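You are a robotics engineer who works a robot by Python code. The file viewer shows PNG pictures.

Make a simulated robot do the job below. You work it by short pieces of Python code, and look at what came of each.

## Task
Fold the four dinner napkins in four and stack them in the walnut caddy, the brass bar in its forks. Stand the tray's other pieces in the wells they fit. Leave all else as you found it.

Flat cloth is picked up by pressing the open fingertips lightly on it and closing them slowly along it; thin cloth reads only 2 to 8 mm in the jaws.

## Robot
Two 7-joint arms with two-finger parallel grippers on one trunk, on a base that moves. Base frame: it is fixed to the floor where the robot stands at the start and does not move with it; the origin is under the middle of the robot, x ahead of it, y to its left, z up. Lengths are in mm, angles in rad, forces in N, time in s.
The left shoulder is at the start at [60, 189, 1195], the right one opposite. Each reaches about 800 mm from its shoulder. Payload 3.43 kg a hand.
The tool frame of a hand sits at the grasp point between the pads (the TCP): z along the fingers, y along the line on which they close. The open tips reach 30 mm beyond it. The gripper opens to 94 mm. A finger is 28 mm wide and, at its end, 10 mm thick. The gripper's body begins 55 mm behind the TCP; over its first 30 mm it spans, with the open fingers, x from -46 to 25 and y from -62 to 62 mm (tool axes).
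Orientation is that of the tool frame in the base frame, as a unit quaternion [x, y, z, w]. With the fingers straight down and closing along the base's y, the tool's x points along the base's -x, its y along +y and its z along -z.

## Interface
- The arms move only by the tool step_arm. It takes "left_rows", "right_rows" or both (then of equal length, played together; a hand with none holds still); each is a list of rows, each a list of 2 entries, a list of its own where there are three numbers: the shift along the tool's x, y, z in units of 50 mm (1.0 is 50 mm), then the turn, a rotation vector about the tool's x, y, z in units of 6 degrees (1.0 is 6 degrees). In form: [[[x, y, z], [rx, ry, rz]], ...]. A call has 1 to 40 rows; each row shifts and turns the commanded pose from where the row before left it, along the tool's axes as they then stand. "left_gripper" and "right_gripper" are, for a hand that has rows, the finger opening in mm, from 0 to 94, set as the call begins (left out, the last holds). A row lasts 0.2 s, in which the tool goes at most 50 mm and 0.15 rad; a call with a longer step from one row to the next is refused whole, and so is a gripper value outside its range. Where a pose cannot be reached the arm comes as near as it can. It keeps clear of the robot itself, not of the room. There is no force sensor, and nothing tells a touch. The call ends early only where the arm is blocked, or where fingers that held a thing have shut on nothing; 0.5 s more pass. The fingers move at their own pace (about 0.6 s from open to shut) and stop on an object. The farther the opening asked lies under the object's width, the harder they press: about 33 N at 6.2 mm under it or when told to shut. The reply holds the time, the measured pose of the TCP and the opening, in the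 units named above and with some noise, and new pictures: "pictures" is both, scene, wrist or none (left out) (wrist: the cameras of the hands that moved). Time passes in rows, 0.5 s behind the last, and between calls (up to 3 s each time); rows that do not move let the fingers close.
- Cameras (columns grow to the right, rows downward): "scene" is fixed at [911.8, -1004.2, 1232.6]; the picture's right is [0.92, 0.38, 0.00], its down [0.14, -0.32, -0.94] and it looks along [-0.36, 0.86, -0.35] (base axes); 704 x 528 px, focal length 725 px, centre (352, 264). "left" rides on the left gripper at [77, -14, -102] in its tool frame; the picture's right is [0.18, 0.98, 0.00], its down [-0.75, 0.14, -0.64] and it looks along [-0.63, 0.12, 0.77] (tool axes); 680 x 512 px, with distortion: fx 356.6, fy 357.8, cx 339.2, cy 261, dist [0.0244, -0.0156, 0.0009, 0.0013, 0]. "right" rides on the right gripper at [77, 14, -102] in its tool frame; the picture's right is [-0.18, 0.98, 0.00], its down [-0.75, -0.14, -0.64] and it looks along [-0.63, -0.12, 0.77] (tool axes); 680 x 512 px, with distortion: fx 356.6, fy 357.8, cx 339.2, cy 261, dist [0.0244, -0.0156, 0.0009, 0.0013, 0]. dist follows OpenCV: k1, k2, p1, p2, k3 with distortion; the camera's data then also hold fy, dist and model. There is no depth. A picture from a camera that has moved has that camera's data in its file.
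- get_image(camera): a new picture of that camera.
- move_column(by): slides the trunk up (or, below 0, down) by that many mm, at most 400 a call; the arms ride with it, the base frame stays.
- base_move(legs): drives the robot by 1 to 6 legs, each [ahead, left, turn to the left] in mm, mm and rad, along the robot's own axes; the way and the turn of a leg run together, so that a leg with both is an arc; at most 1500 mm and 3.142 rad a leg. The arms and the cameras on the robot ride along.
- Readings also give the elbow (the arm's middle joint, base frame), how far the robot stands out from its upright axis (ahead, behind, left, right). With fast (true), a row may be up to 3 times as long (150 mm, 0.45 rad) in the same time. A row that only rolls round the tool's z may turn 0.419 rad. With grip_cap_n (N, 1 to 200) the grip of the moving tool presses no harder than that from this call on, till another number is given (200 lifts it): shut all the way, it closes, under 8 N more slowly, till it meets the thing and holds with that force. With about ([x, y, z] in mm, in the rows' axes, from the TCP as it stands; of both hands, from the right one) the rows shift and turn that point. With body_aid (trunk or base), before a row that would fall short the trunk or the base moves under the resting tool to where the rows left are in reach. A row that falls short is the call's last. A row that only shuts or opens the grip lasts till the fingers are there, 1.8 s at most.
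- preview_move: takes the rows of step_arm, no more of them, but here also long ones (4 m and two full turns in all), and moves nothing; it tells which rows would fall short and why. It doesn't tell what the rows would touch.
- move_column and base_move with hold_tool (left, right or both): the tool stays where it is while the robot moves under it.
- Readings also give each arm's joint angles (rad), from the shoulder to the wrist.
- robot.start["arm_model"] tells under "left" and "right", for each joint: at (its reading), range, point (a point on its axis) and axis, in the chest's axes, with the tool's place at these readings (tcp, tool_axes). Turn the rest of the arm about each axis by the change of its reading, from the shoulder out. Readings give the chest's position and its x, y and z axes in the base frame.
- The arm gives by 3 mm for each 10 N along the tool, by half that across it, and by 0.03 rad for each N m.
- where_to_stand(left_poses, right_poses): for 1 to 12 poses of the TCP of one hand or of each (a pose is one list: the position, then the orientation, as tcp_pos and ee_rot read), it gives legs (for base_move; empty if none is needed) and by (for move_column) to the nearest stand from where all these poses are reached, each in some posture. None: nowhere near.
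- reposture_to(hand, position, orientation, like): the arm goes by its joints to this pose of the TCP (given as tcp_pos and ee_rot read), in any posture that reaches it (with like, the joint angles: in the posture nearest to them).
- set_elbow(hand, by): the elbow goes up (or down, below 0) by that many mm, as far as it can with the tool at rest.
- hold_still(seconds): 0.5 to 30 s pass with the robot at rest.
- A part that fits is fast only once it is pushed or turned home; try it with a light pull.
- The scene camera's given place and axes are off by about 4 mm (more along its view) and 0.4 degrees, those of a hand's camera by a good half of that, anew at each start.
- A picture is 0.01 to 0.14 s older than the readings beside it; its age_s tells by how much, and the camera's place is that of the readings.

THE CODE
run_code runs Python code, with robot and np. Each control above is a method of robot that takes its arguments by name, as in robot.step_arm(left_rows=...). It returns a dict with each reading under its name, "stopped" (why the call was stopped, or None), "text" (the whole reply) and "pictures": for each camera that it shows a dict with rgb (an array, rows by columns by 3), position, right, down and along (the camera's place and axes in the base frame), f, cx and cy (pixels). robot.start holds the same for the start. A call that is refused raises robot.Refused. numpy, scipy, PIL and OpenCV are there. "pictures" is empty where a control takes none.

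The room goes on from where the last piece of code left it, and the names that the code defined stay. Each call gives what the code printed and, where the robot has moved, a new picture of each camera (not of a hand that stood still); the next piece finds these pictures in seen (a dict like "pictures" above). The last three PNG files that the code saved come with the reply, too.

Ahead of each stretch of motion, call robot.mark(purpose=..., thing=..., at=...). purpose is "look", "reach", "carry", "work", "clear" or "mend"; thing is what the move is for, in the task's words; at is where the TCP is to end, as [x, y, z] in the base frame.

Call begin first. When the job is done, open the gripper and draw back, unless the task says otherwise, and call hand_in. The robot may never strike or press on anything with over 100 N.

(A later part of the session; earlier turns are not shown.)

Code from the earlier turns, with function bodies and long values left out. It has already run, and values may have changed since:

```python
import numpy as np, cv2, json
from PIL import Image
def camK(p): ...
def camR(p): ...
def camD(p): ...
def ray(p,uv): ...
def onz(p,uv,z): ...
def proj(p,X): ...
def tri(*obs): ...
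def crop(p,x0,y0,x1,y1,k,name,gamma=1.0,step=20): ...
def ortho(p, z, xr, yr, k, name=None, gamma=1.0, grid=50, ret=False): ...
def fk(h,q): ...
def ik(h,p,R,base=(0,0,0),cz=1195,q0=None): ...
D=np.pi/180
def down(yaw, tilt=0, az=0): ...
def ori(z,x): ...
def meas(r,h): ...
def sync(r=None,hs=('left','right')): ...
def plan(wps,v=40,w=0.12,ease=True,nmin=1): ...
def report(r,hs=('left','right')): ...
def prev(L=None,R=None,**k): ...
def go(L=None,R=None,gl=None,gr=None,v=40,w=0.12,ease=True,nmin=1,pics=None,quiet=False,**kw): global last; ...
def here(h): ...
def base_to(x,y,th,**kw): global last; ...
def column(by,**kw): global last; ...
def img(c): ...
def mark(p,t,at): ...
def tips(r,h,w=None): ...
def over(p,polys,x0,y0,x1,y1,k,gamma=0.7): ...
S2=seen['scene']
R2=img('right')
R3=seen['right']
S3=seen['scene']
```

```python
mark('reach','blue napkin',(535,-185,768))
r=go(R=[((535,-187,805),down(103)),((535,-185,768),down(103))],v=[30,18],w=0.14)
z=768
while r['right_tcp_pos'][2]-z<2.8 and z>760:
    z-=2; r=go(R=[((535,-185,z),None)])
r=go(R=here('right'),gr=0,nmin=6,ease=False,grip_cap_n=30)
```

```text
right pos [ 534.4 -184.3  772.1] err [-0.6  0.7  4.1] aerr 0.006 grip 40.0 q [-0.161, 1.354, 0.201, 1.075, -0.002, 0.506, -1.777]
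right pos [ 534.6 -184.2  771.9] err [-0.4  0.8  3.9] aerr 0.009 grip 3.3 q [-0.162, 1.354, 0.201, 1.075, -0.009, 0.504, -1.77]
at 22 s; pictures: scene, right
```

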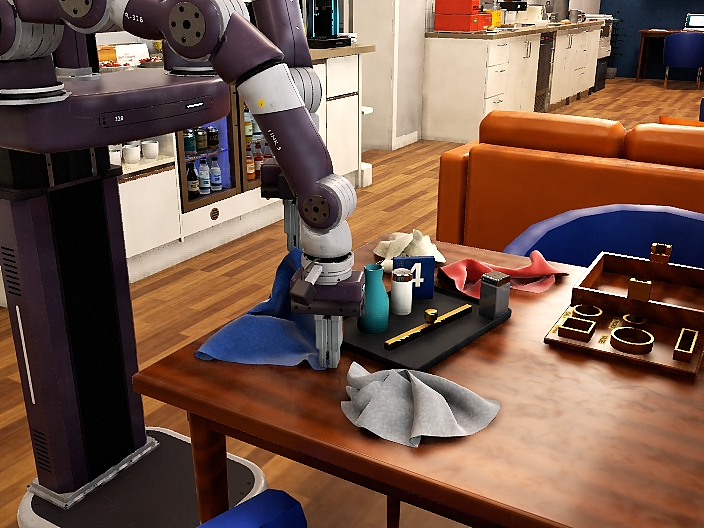

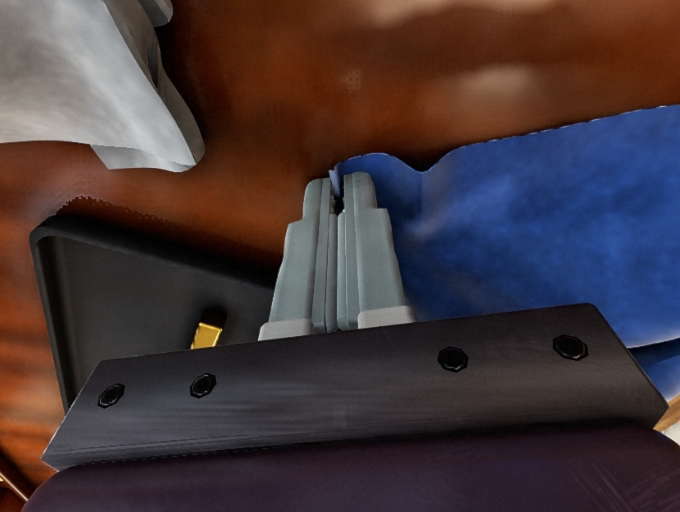

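```python
TH=-7.85
U=np.array([np.cos(TH*D),np.sin(TH*D),0]);V=np.array([-np.sin(TH*D),np.cos(TH*D),0]);O=np.array([348,59,0.]);Z=np.array([0,0,1.])
def T(u,v,z): return O+u*U+v*V+z*Z
def toT(X): X=np.array(X,float); return np.array([(X-O)@U,(X-O)@V,X[2]])
def QL(t=0): return down(TH-90,t,TH)
def QR(t=0): return down(TH+90,t,TH)
mark('work','blue napkin',T(40,-30,1080))
r=go(L=[((438,-62,915),down(-78)),((420,-10,990),down(-88)),(T(40,75,1080),QL())],R=[((525,-185,820),down(100)),((480,-175,930),down(92)),(T(40,-135,1080),QR())],v=32)
```

```text
left pos [ 396.3  129.5 1081. ] err [-1.6  1.7  1. ] aerr 0.003 grip 2.2 q [-0.035, 0.017, 0.426, 2.054, 0.002, 0.644, -1.534]
right pos [ 366.9  -79.1 1081.2] err [-2.3  1.1  1.2] aerr 0.007 grip 1.9 q [-0.496, 0.201, 0.267, 2.0, -0.009, 0.667, -1.072]
at 26 s; pictures: scene, right, left
```

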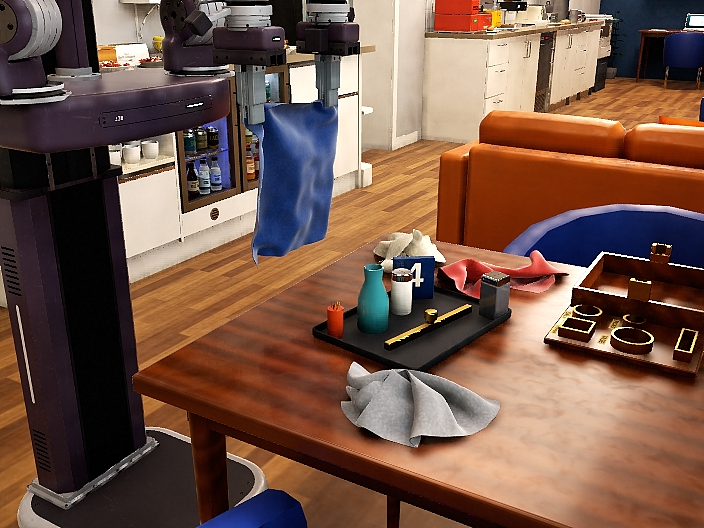

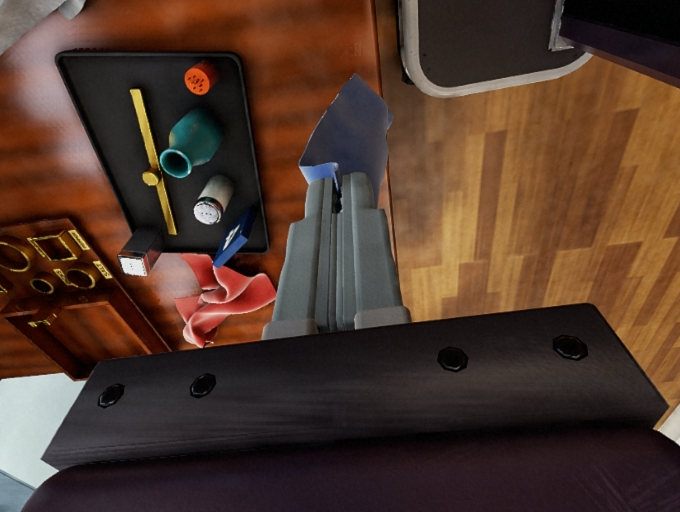

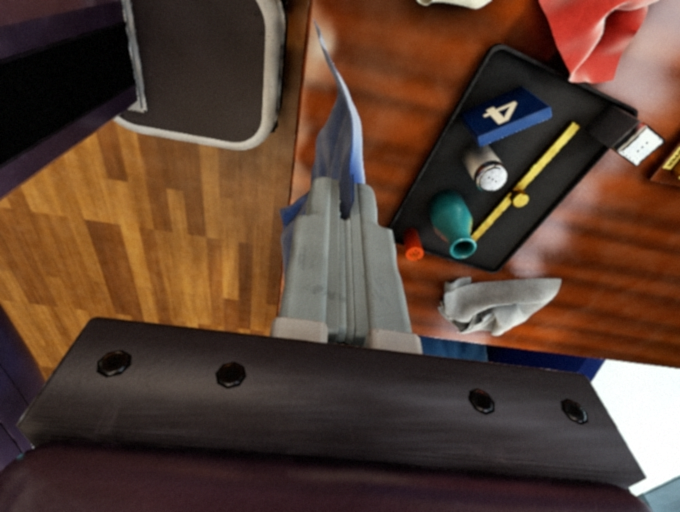

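```python
P4=dict(seen);S4,R4,L4=P4['scene'],P4['right'],P4['left']
a=tri((S4,(257,264)),(R4,(355,73)));b=tri((S4,(326,237)),(L4,(316,22)))
print(a,toT(a[0]),b,toT(b[0]))
crop(S4,220,60,380,290,5,'a.png',0.7)
def orthoT(p,z,ur,vr,k,name=None,gamma=0.7,grid=20,ret=False):
    q=dict(p); Rt=np.array([U,V,Z])
    q['position']=Rt@(np.array(p['position'])-O)
    for n in('right','down','along'): q[n]=Rt@np.array(p[n])
    return ortho(q,z,ur,vr,k,name,gamma,grid,ret)
orthoT(R4,742,(-50,800),(-400,400),1.3,'b.png',0.6,50)
orthoT(L4,742,(-50,800),(-400,400),1.3,'c.png',0.7,50)
```

```text
(array([358.5, -76.3, 829.5]), [4.2, 4.2]) [  28.9 -132.6  829.5] (array([372.6, 164.6, 802.7]), [0.4, 0.4]) [  9.9 108.  802.7]
at 26 s; pictures: a.png, b.png, c.png
```

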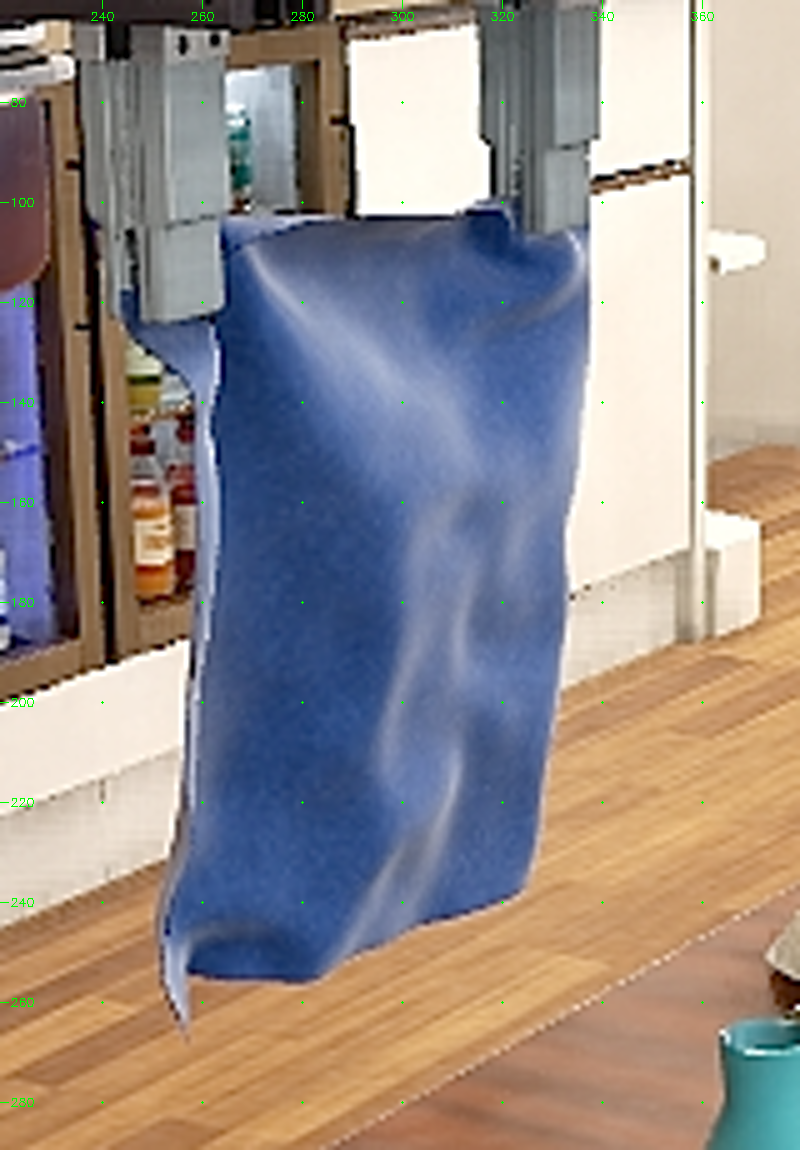

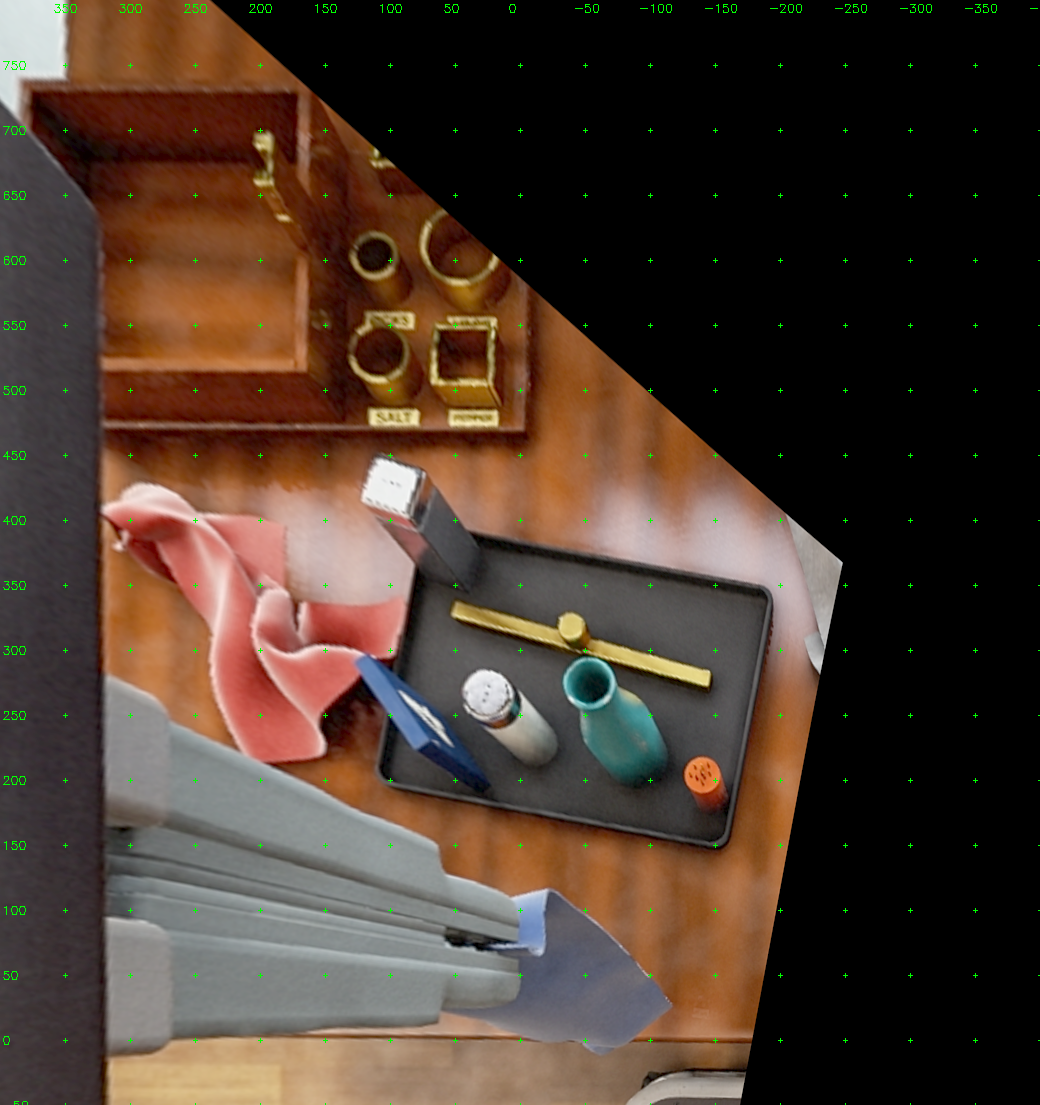

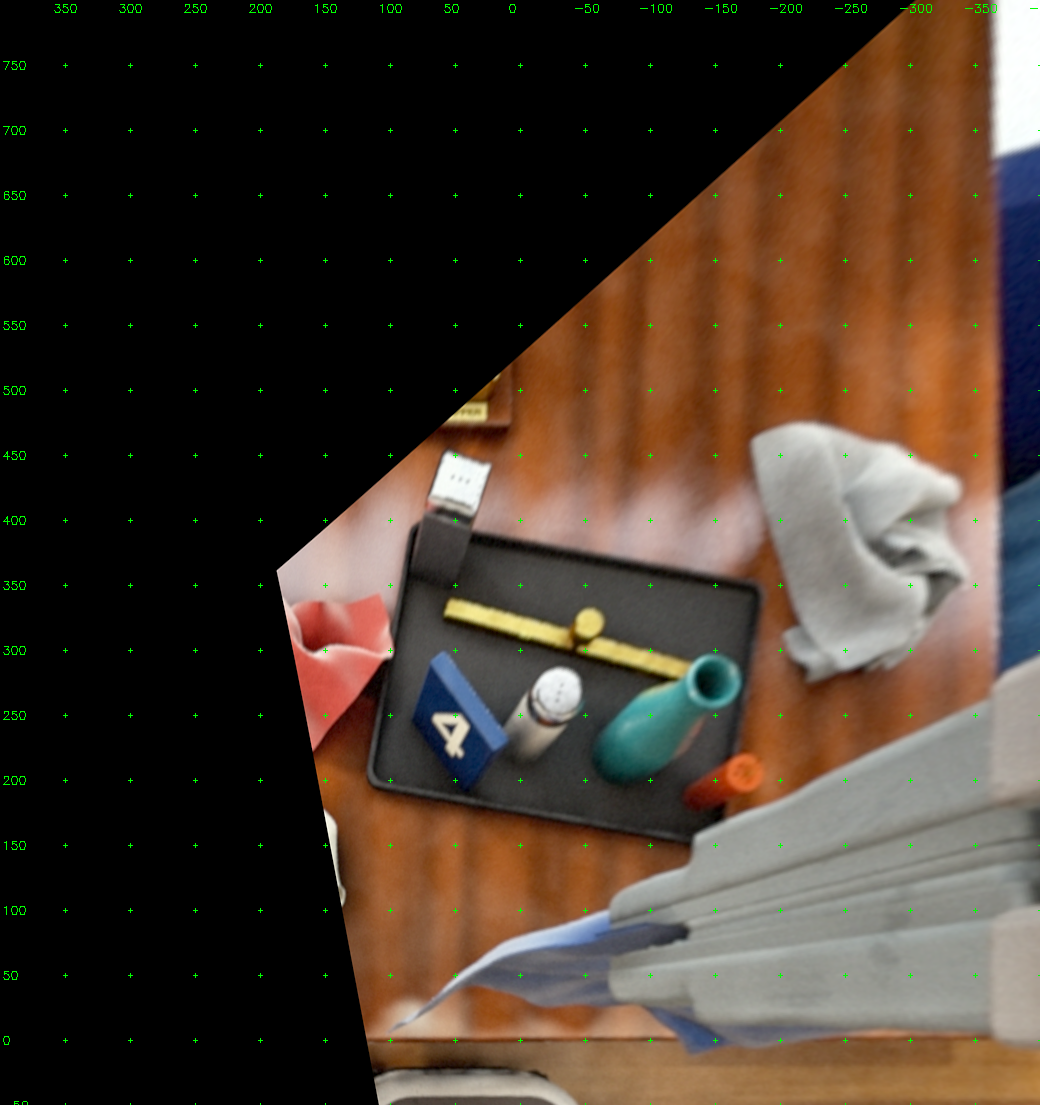

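```python
def both(u,h,vl,vr,t=0,dur=0,dhr=0): return (T(u,vl,771+h),QL(t)),(T(u+dur,vr,771+h+dhr),QR(t))
def go2(pts,**k): return go(L=[a for a,b in pts],R=[b for a,b in pts],**k)
mark('work','blue napkin',T(140,-20,896))
r=go2([both(0,255,82,-128),both(-5,210,85,-125),both(75,188,85,-125),both(145,125,85,-125)],v=22)
```

```text
left pos [500.8 123.8 896.3] err [-2.5  0.4  0.3] aerr 0.003 grip 2.2 q [-0.003, 0.681, 0.543, 1.531, 0.007, 0.386, -1.574]
right pos [472.3 -84.  897.3] err [-2.3  0.6  1.3] aerr 0.008 grip 1.9 q [-0.398, 0.862, 0.286, 1.548, -0.007, 0.438, -1.169]
at 29 s; pictures: scene, right, left
```

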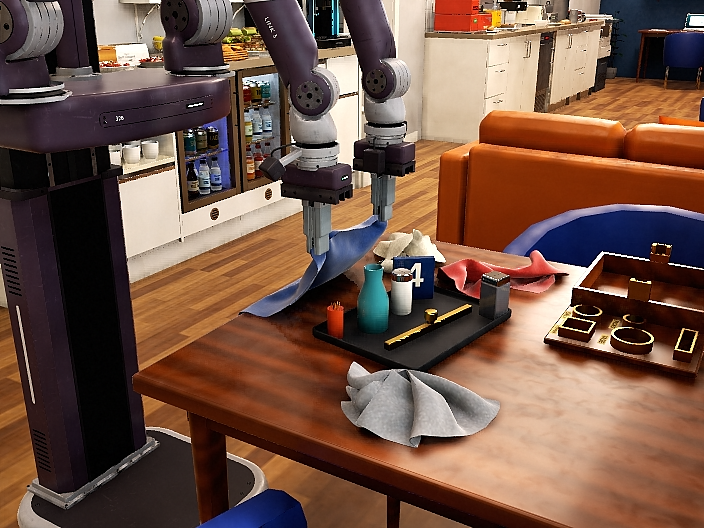

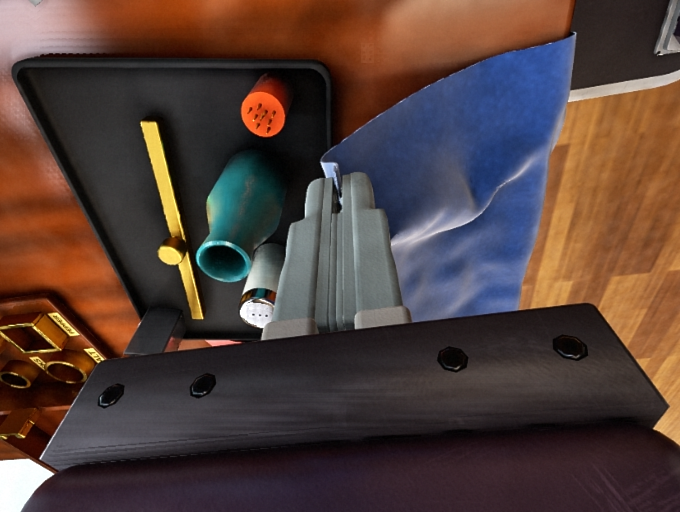

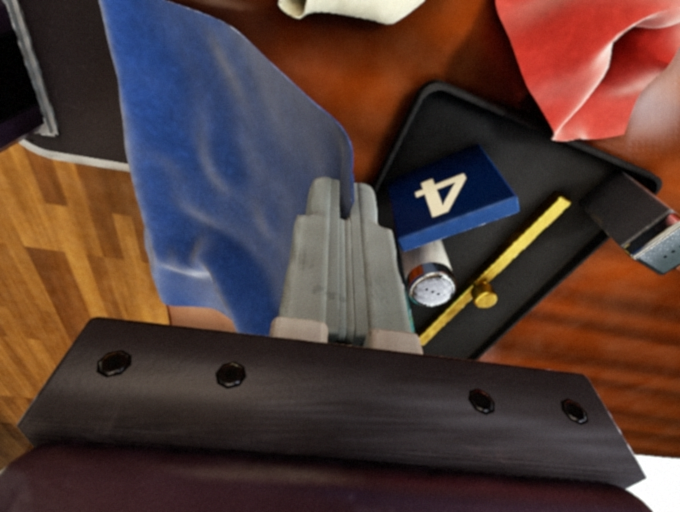

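```python
P5=dict(seen);S5,R5,L5=P5['scene'],P5['right'],P5['left']
orthoT(R5,742,(-60,240),(-220,180),3,'a.png',0.6,20)
orthoT(L5,742,(-60,240),(-220,180),3,'b.png',0.7,20)
crop(S5,220,190,420,340,6,'c.png',0.7)
```

```text
at 29 s; pictures: a.png, b.png, c.png
```

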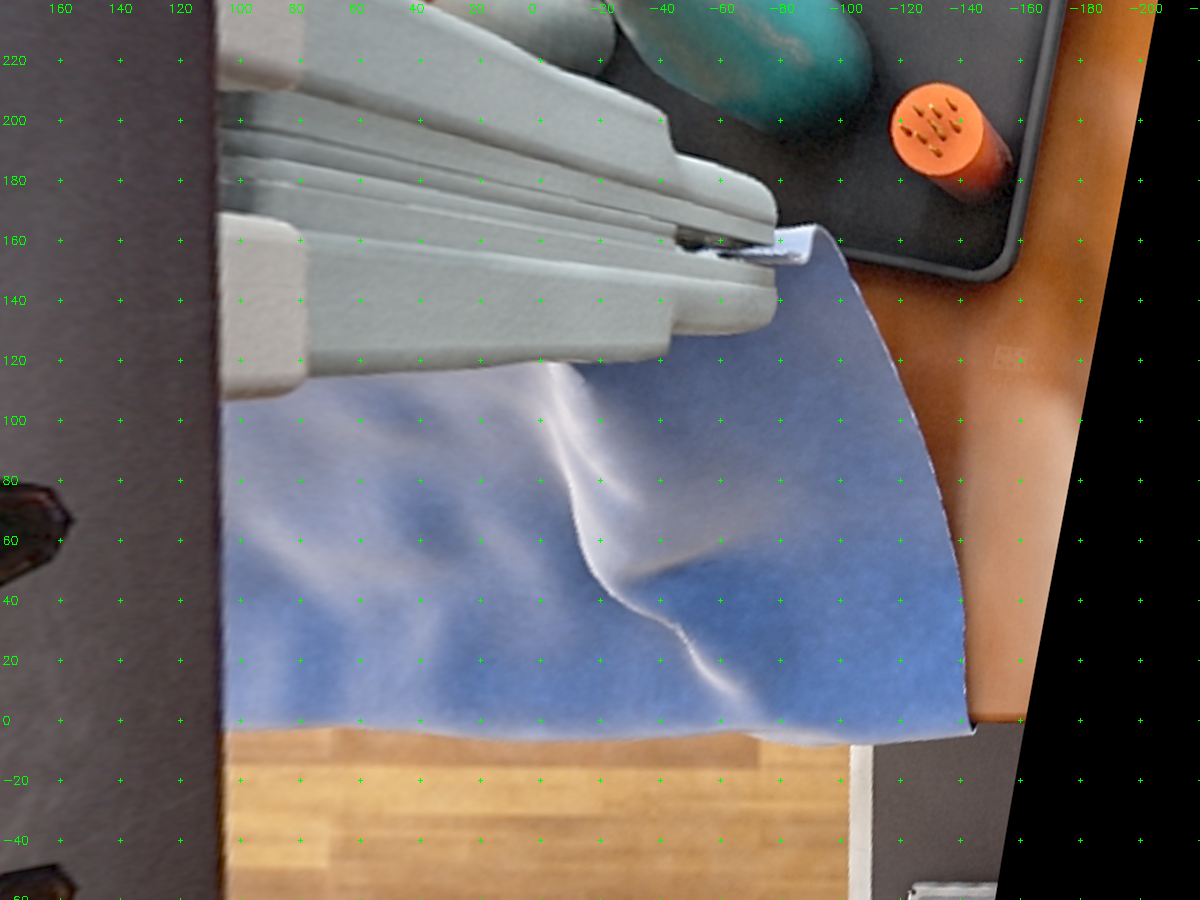

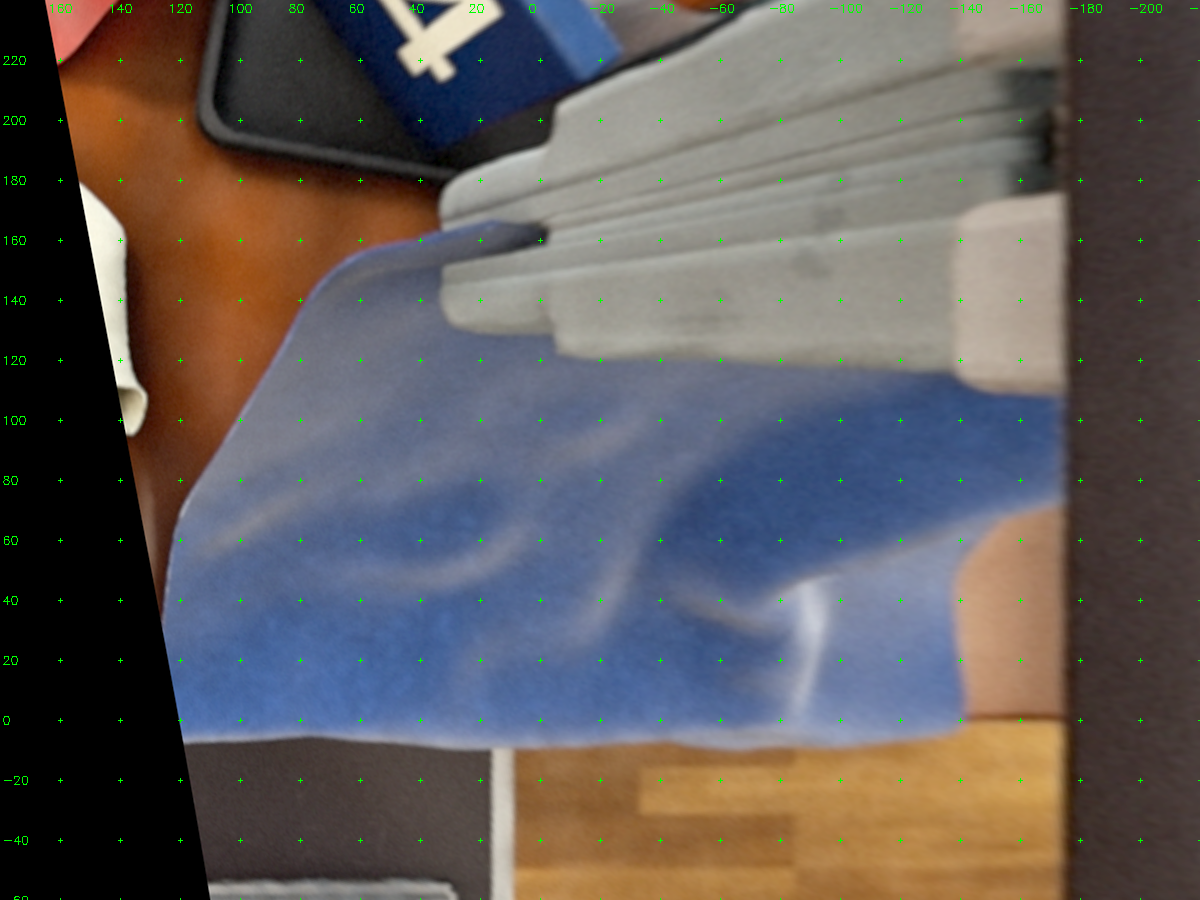

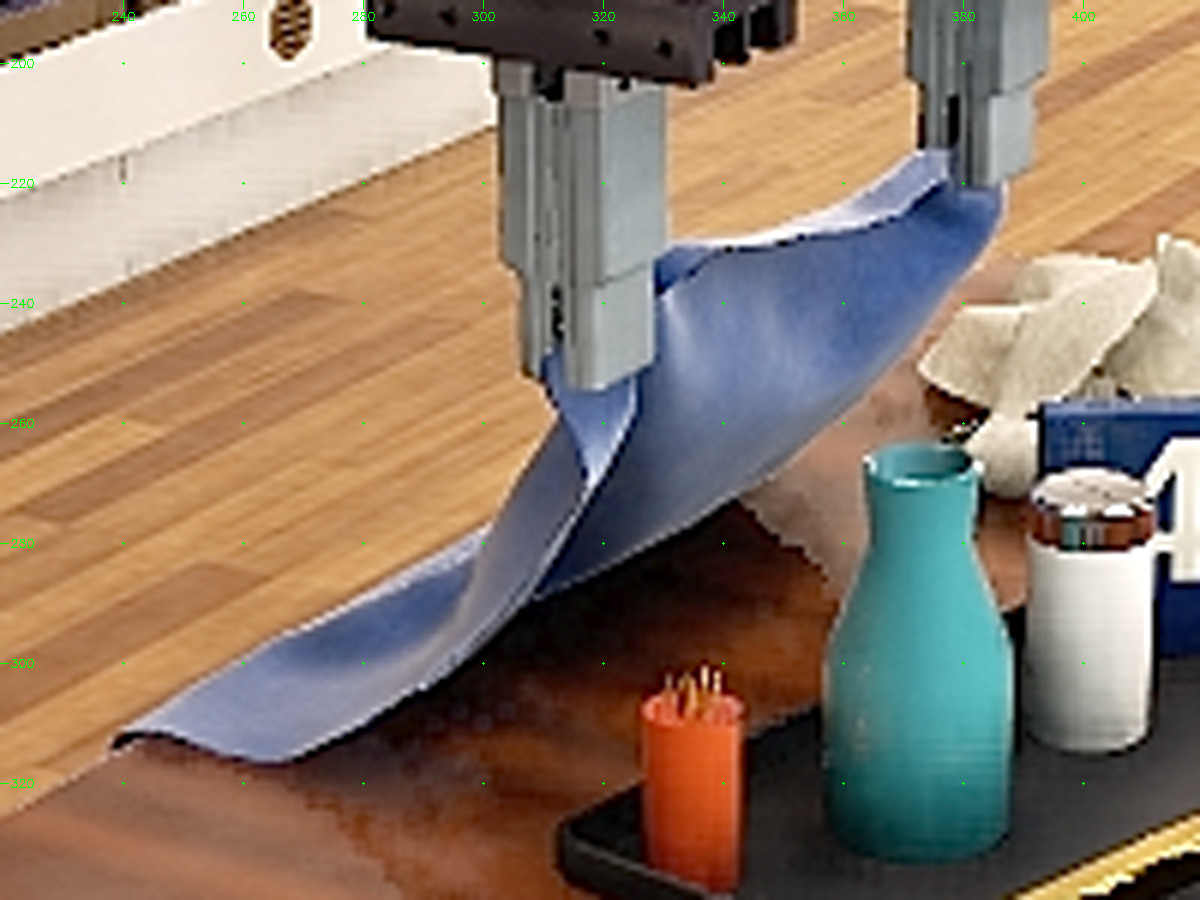

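```python
mark('work','blue napkin',T(180,-12,920))
r=go2([both(185,148,98,-124,dur=-8)],v=20)
P5=dict(seen) 
S5,R5,L5=img('scene'),img('right'),img('left')
orthoT(R5,742,(-60,240),(-220,180),3,'a.png',0.6,20)
orthoT(L5,742,(-60,240),(-220,180),3,'b.png',0.7,20)
```

```text
left pos [542.7 130.6 920. ] err [-2.  -0.2  1. ] aerr 0.004 grip 2.2 q [0.026, 0.733, 0.454, 1.412, 0.007, 0.541, -1.602]
right pos [504.4 -86.6 921. ] err [-2.   1.4  2. ] aerr 0.006 grip 1.9 q [-0.375, 0.888, 0.222, 1.45, -0.005, 0.572, -1.194]
at 31 s; pictures: scene, right, left, a.png, b.png
```

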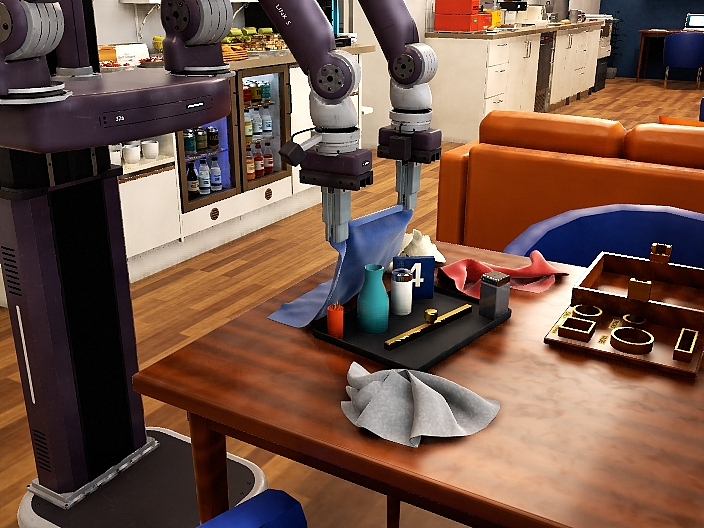

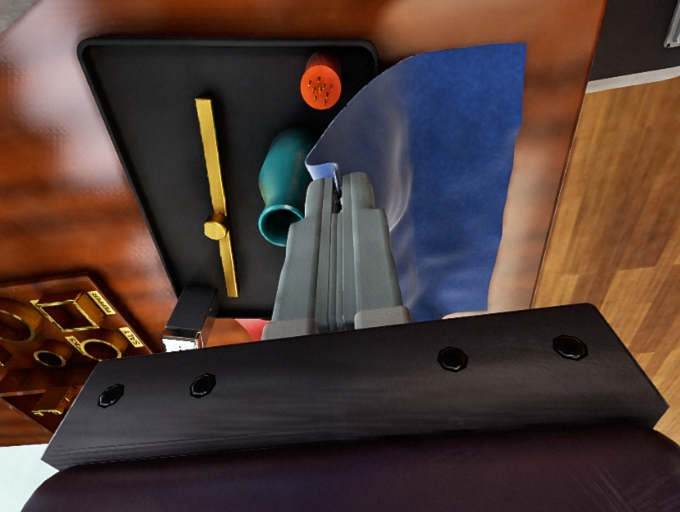

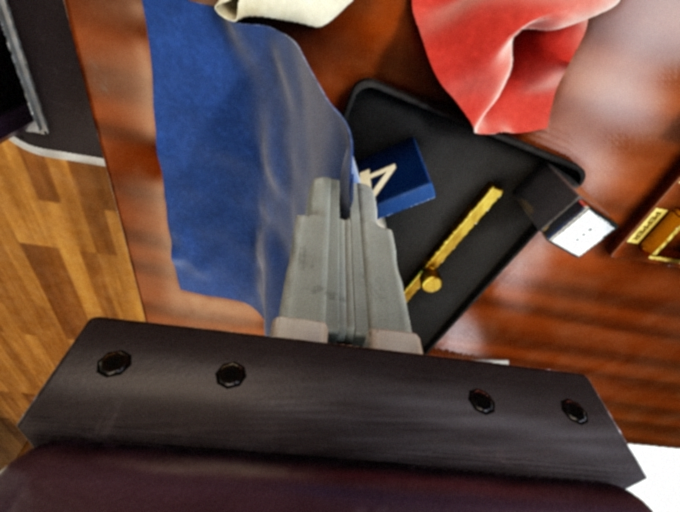

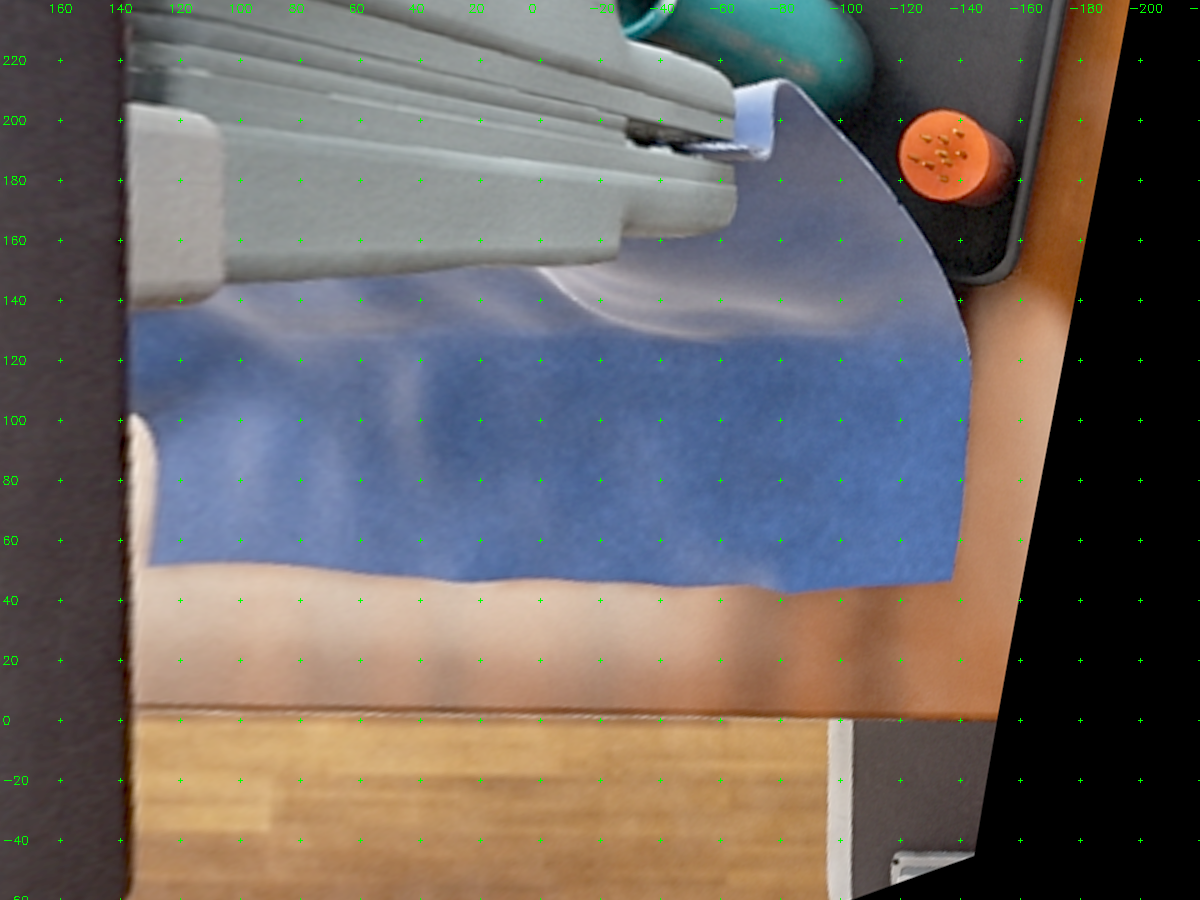

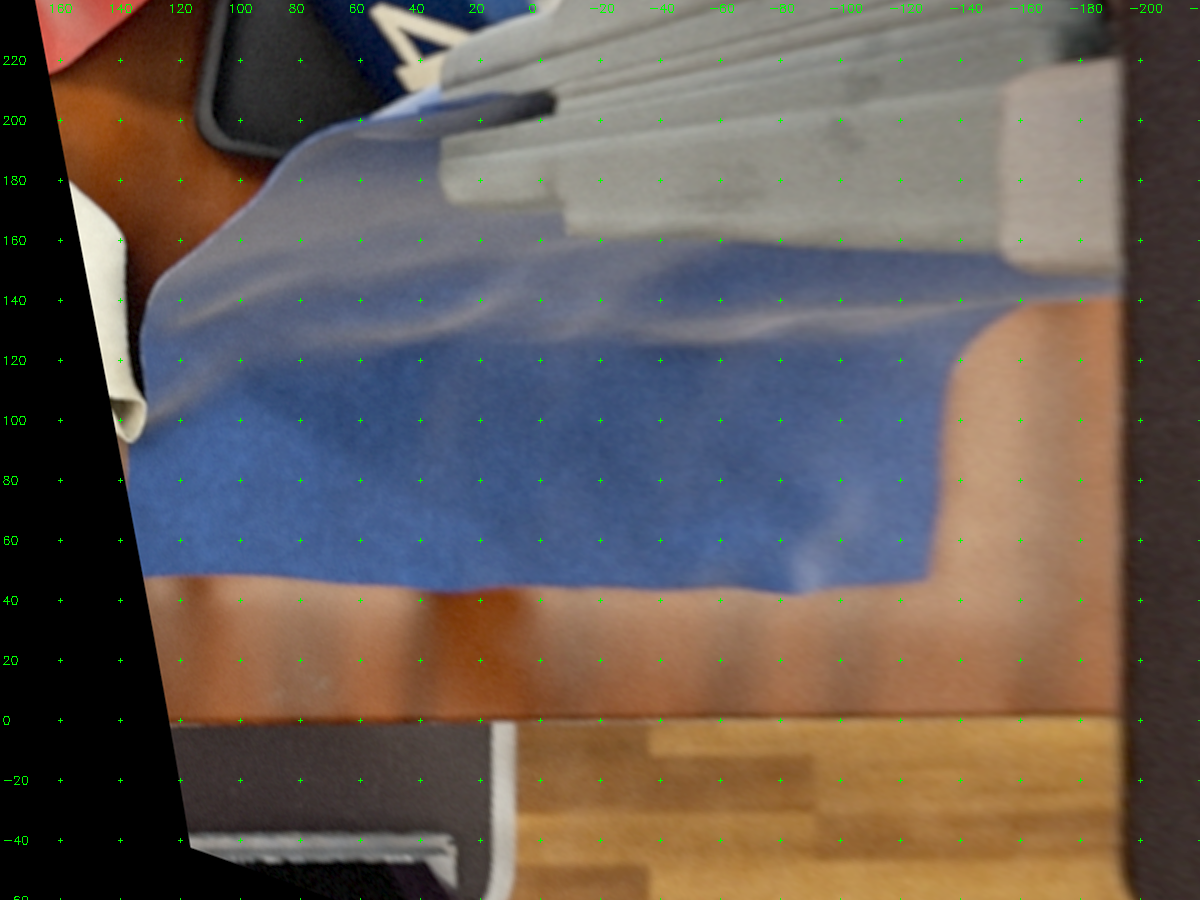

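```python
ZT=741
def tip(u,v,h,Q): return (T(u,v,ZT+h)-Q.apply([0,0,30]),Q)
def both(u,h,vl,vr,t=0,dur=0,dhr=0): return tip(u,vl,h,QL(t)),tip(u+dur,vr,h+dhr,QR(t))
mark('work','blue napkin',tip(68,-6,14,QL(30))[0])
r=go2([both(140,124,102,-121,8,-2),both(100,88,105,-119,18,2),both(76,48,107,-117,26,4),both(66,14,107,-117,30,5)],v=20)
P6=dict(seen);S5,R5,L5=img('scene'),img('right'),img('left')
orthoT(R5,745,(-40,220),(-200,160),3,'a.png',0.6,20)
orthoT(L5,745,(-40,220),(-200,160),3,'b.png',0.7,20)
crop(S5,220,190,420,340,6,'c.png',0.7)
```

```text
left pos [410.9 157.3 781.9] err [-2.2 -0.7  0.9] aerr 0.009 grip 2.2 q [0.099, 1.033, 0.672, 1.892, -0.068, -0.977, -1.62]
right pos [386.9 -62.1 782.6] err [-0.6  2.5  1.6] aerr 0.006 grip 1.9 q [-0.705, 0.464, 1.677, 0.815, -2.175, 0.403, 1.276]
at 35 s; pictures: scene, right, left, a.png, b.png, c.png
```

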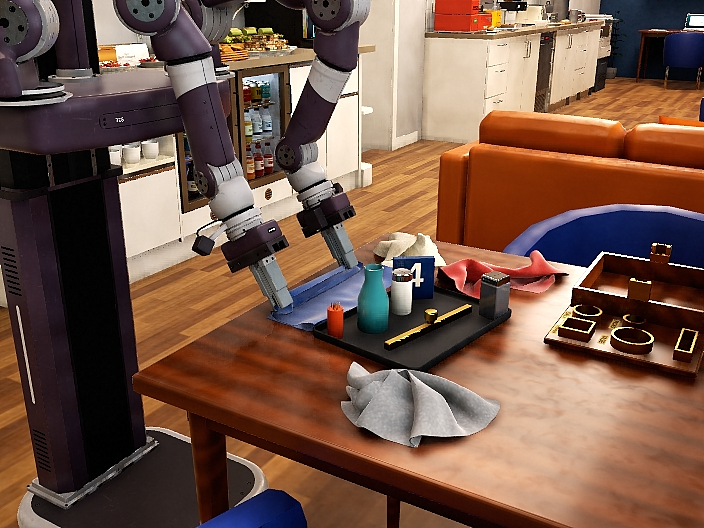

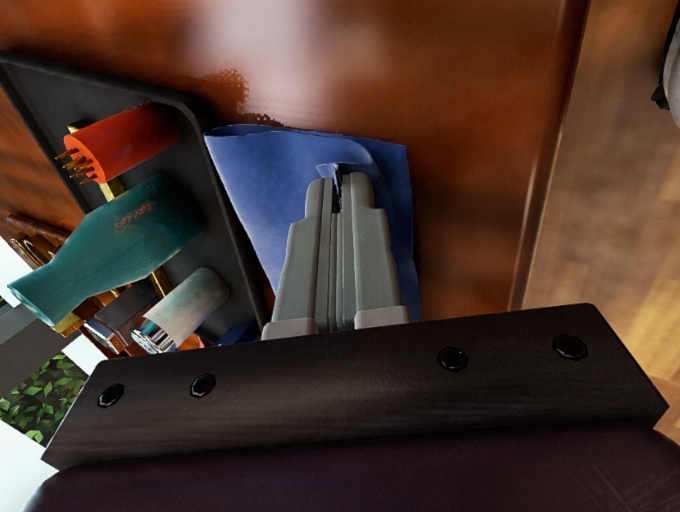

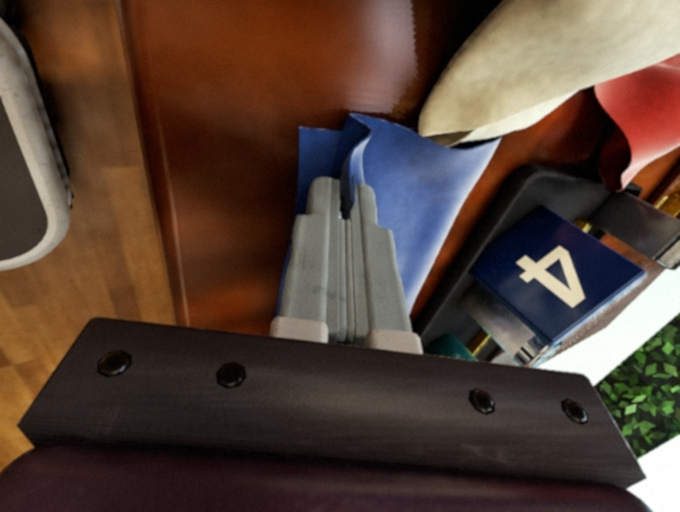

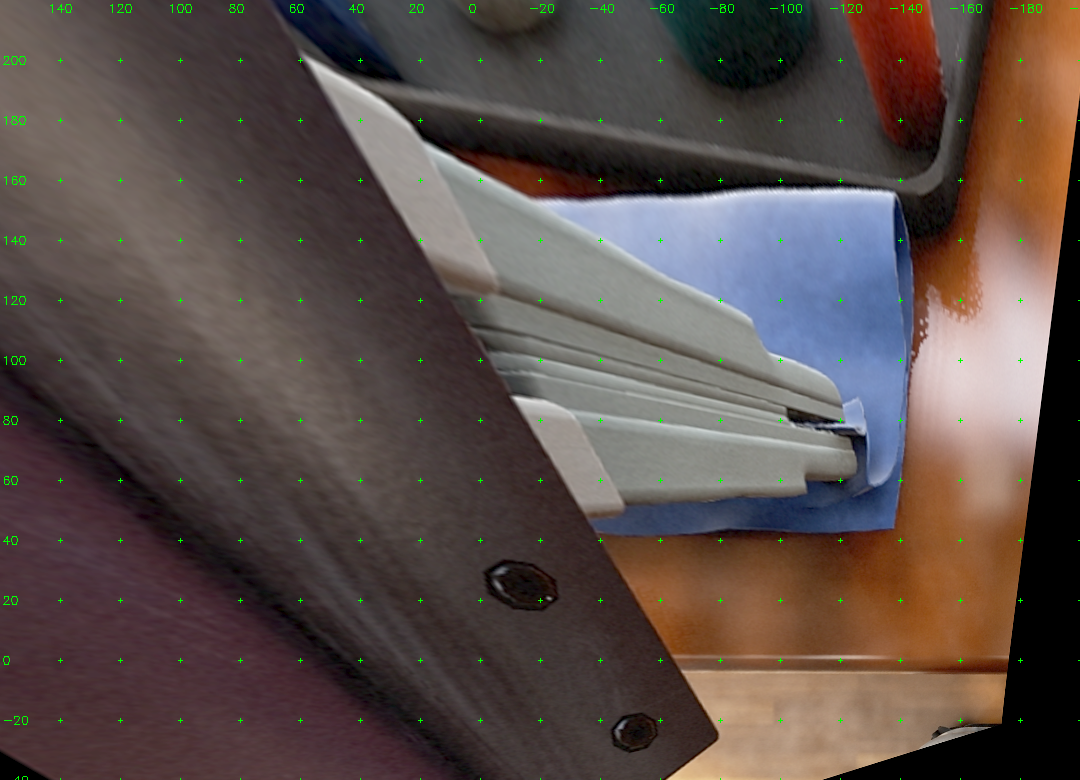

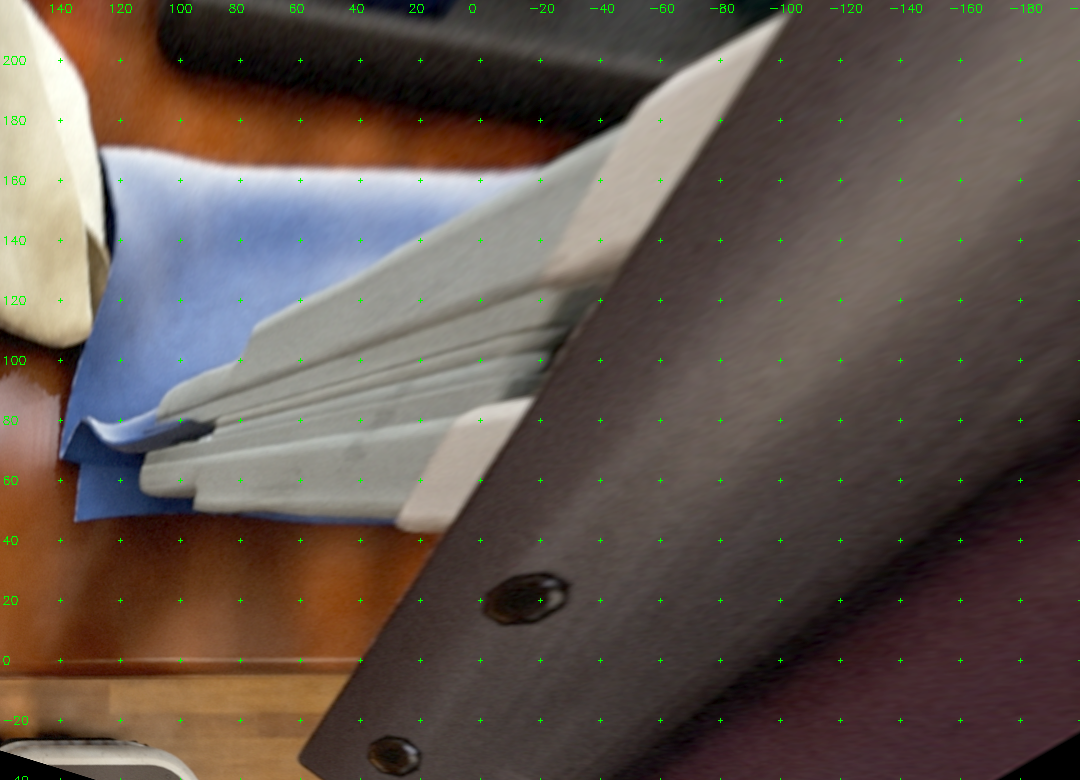

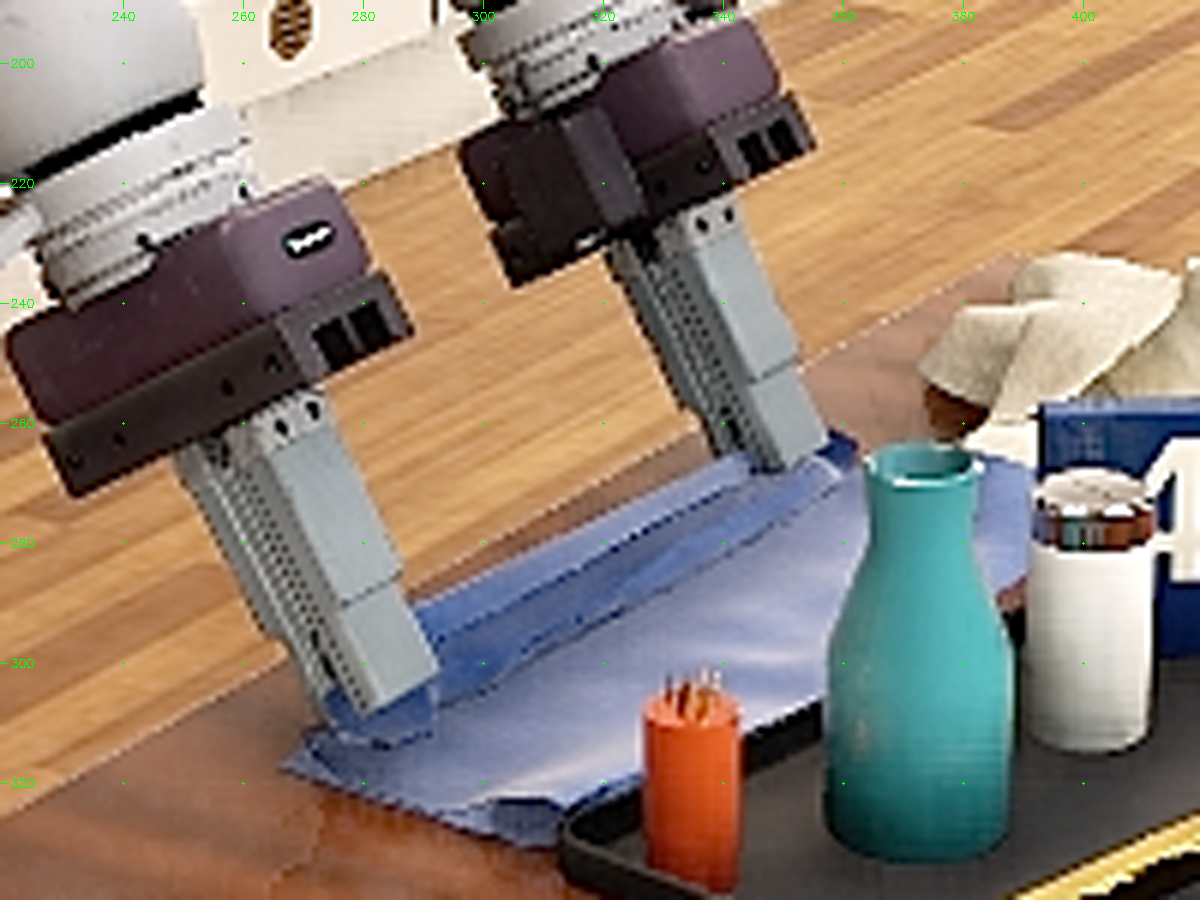

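```python
mark('mend','blue napkin',tip(155,-10,128,QL())[0])
r=go2([both(55,120,104,-120,12),both(15,225,100,-124),both(-18,250,100,-124),both(-10,210,100,-124,0,0,-4),both(75,190,100,-124,0,0,-6),both(155,130,100,-124,0,0,-8)],v=[32,32,22,22,22,22])
S5,R5,L5=img('scene'),img('right'),img('left')
orthoT(R5,742,(-40,220),(-200,160),2.5,'a.png',0.6,20)
orthoT(L5,742,(-40,220),(-200,160),2.5,'b.png',0.7,20)
```

```text
left pos [513.5 136.7 901.4] err [-1.7 -0.2  0.4] aerr 0.007 grip 2.2 q [0.031, 0.864, 0.162, 1.745, 0.003, 0.367, -1.609]
right pos [483.  -84.3 894.3] err [-1.6  0.7  1.3] aerr 0.007 grip 1.9 q [-0.393, 1.141, -0.246, 1.799, -0.01, 0.44, -1.168]
at 42 s; pictures: scene, right, left, a.png, b.png
```

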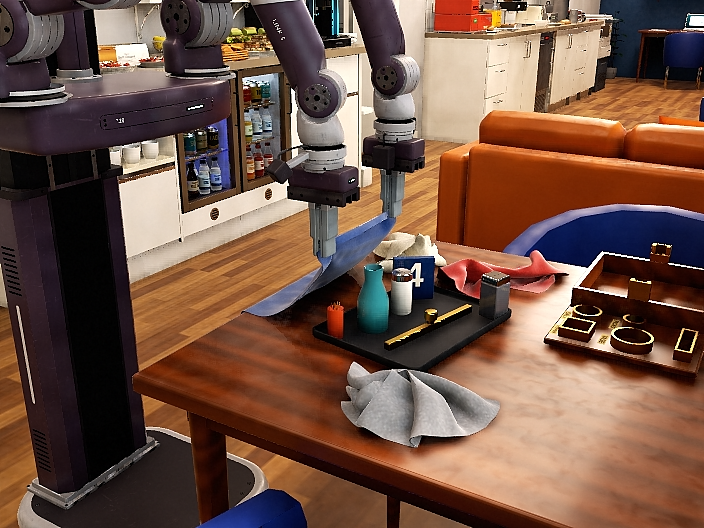

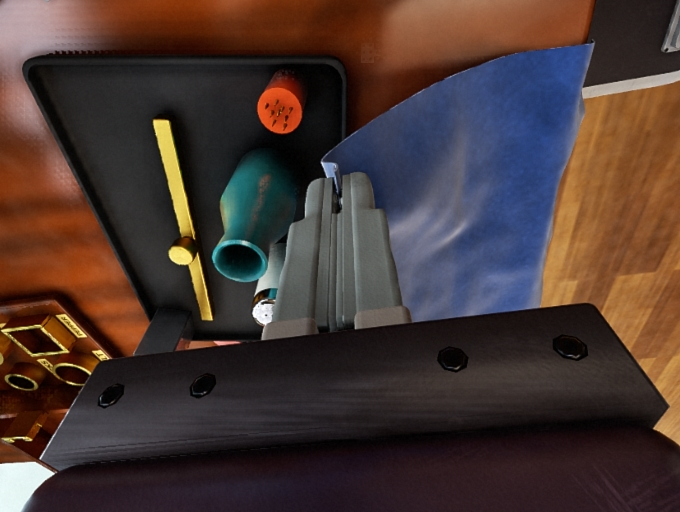

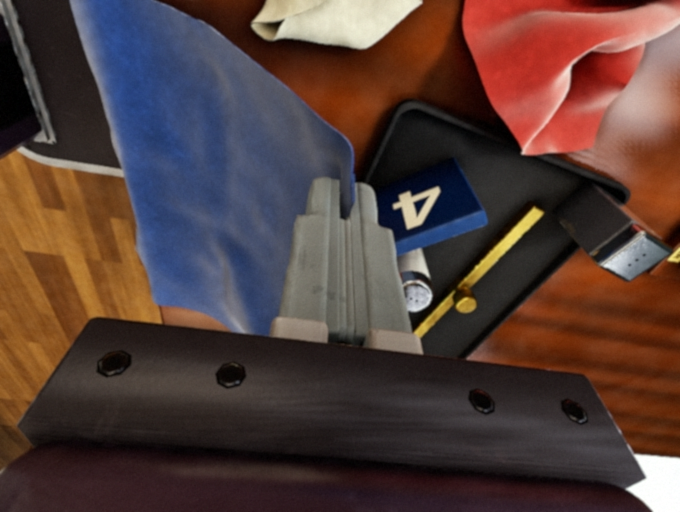

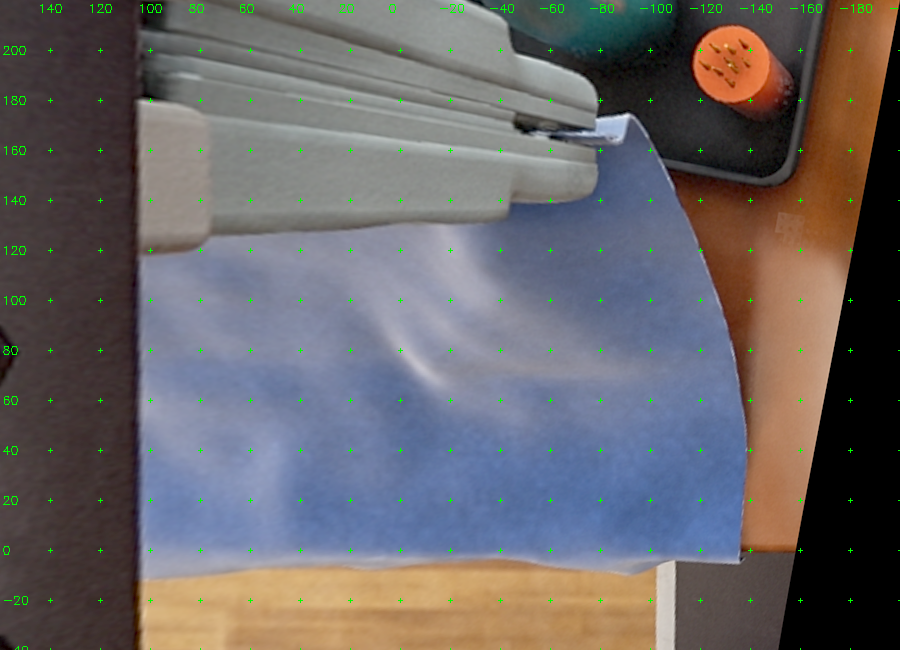

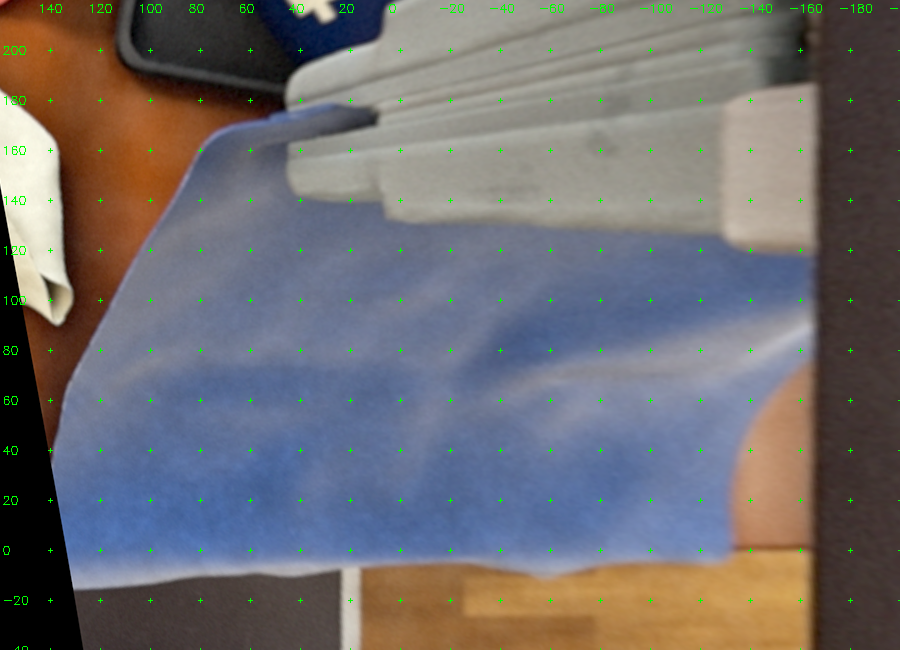

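```python
r=go2([both(163,136,100,-124,0,0,-5)],v=10)
S5,R5,L5=img('scene'),img('right'),img('left')
a=orthoT(R5,742,(-40,200),(-180,160),2,None,0.6,20,True);b=orthoT(L5,742,(-40,200),(-180,160),2,None,0.7,20,True)
Image.fromarray(np.hstack([b,a])).save('a.png')
```

```text
left pos [521.3 136.2 907.7] err [-1.8  0.4  0.7] aerr 0.006 grip 2.2 q [0.033, 0.867, 0.147, 1.721, 0.002, 0.401, -1.609]
right pos [490.8 -85.2 903.4] err [-1.7  0.9  1.4] aerr 0.007 grip 1.9 q [-0.386, 1.136, -0.255, 1.775, -0.01, 0.48, -1.173]
at 43 s; pictures: scene, right, left, a.png
```

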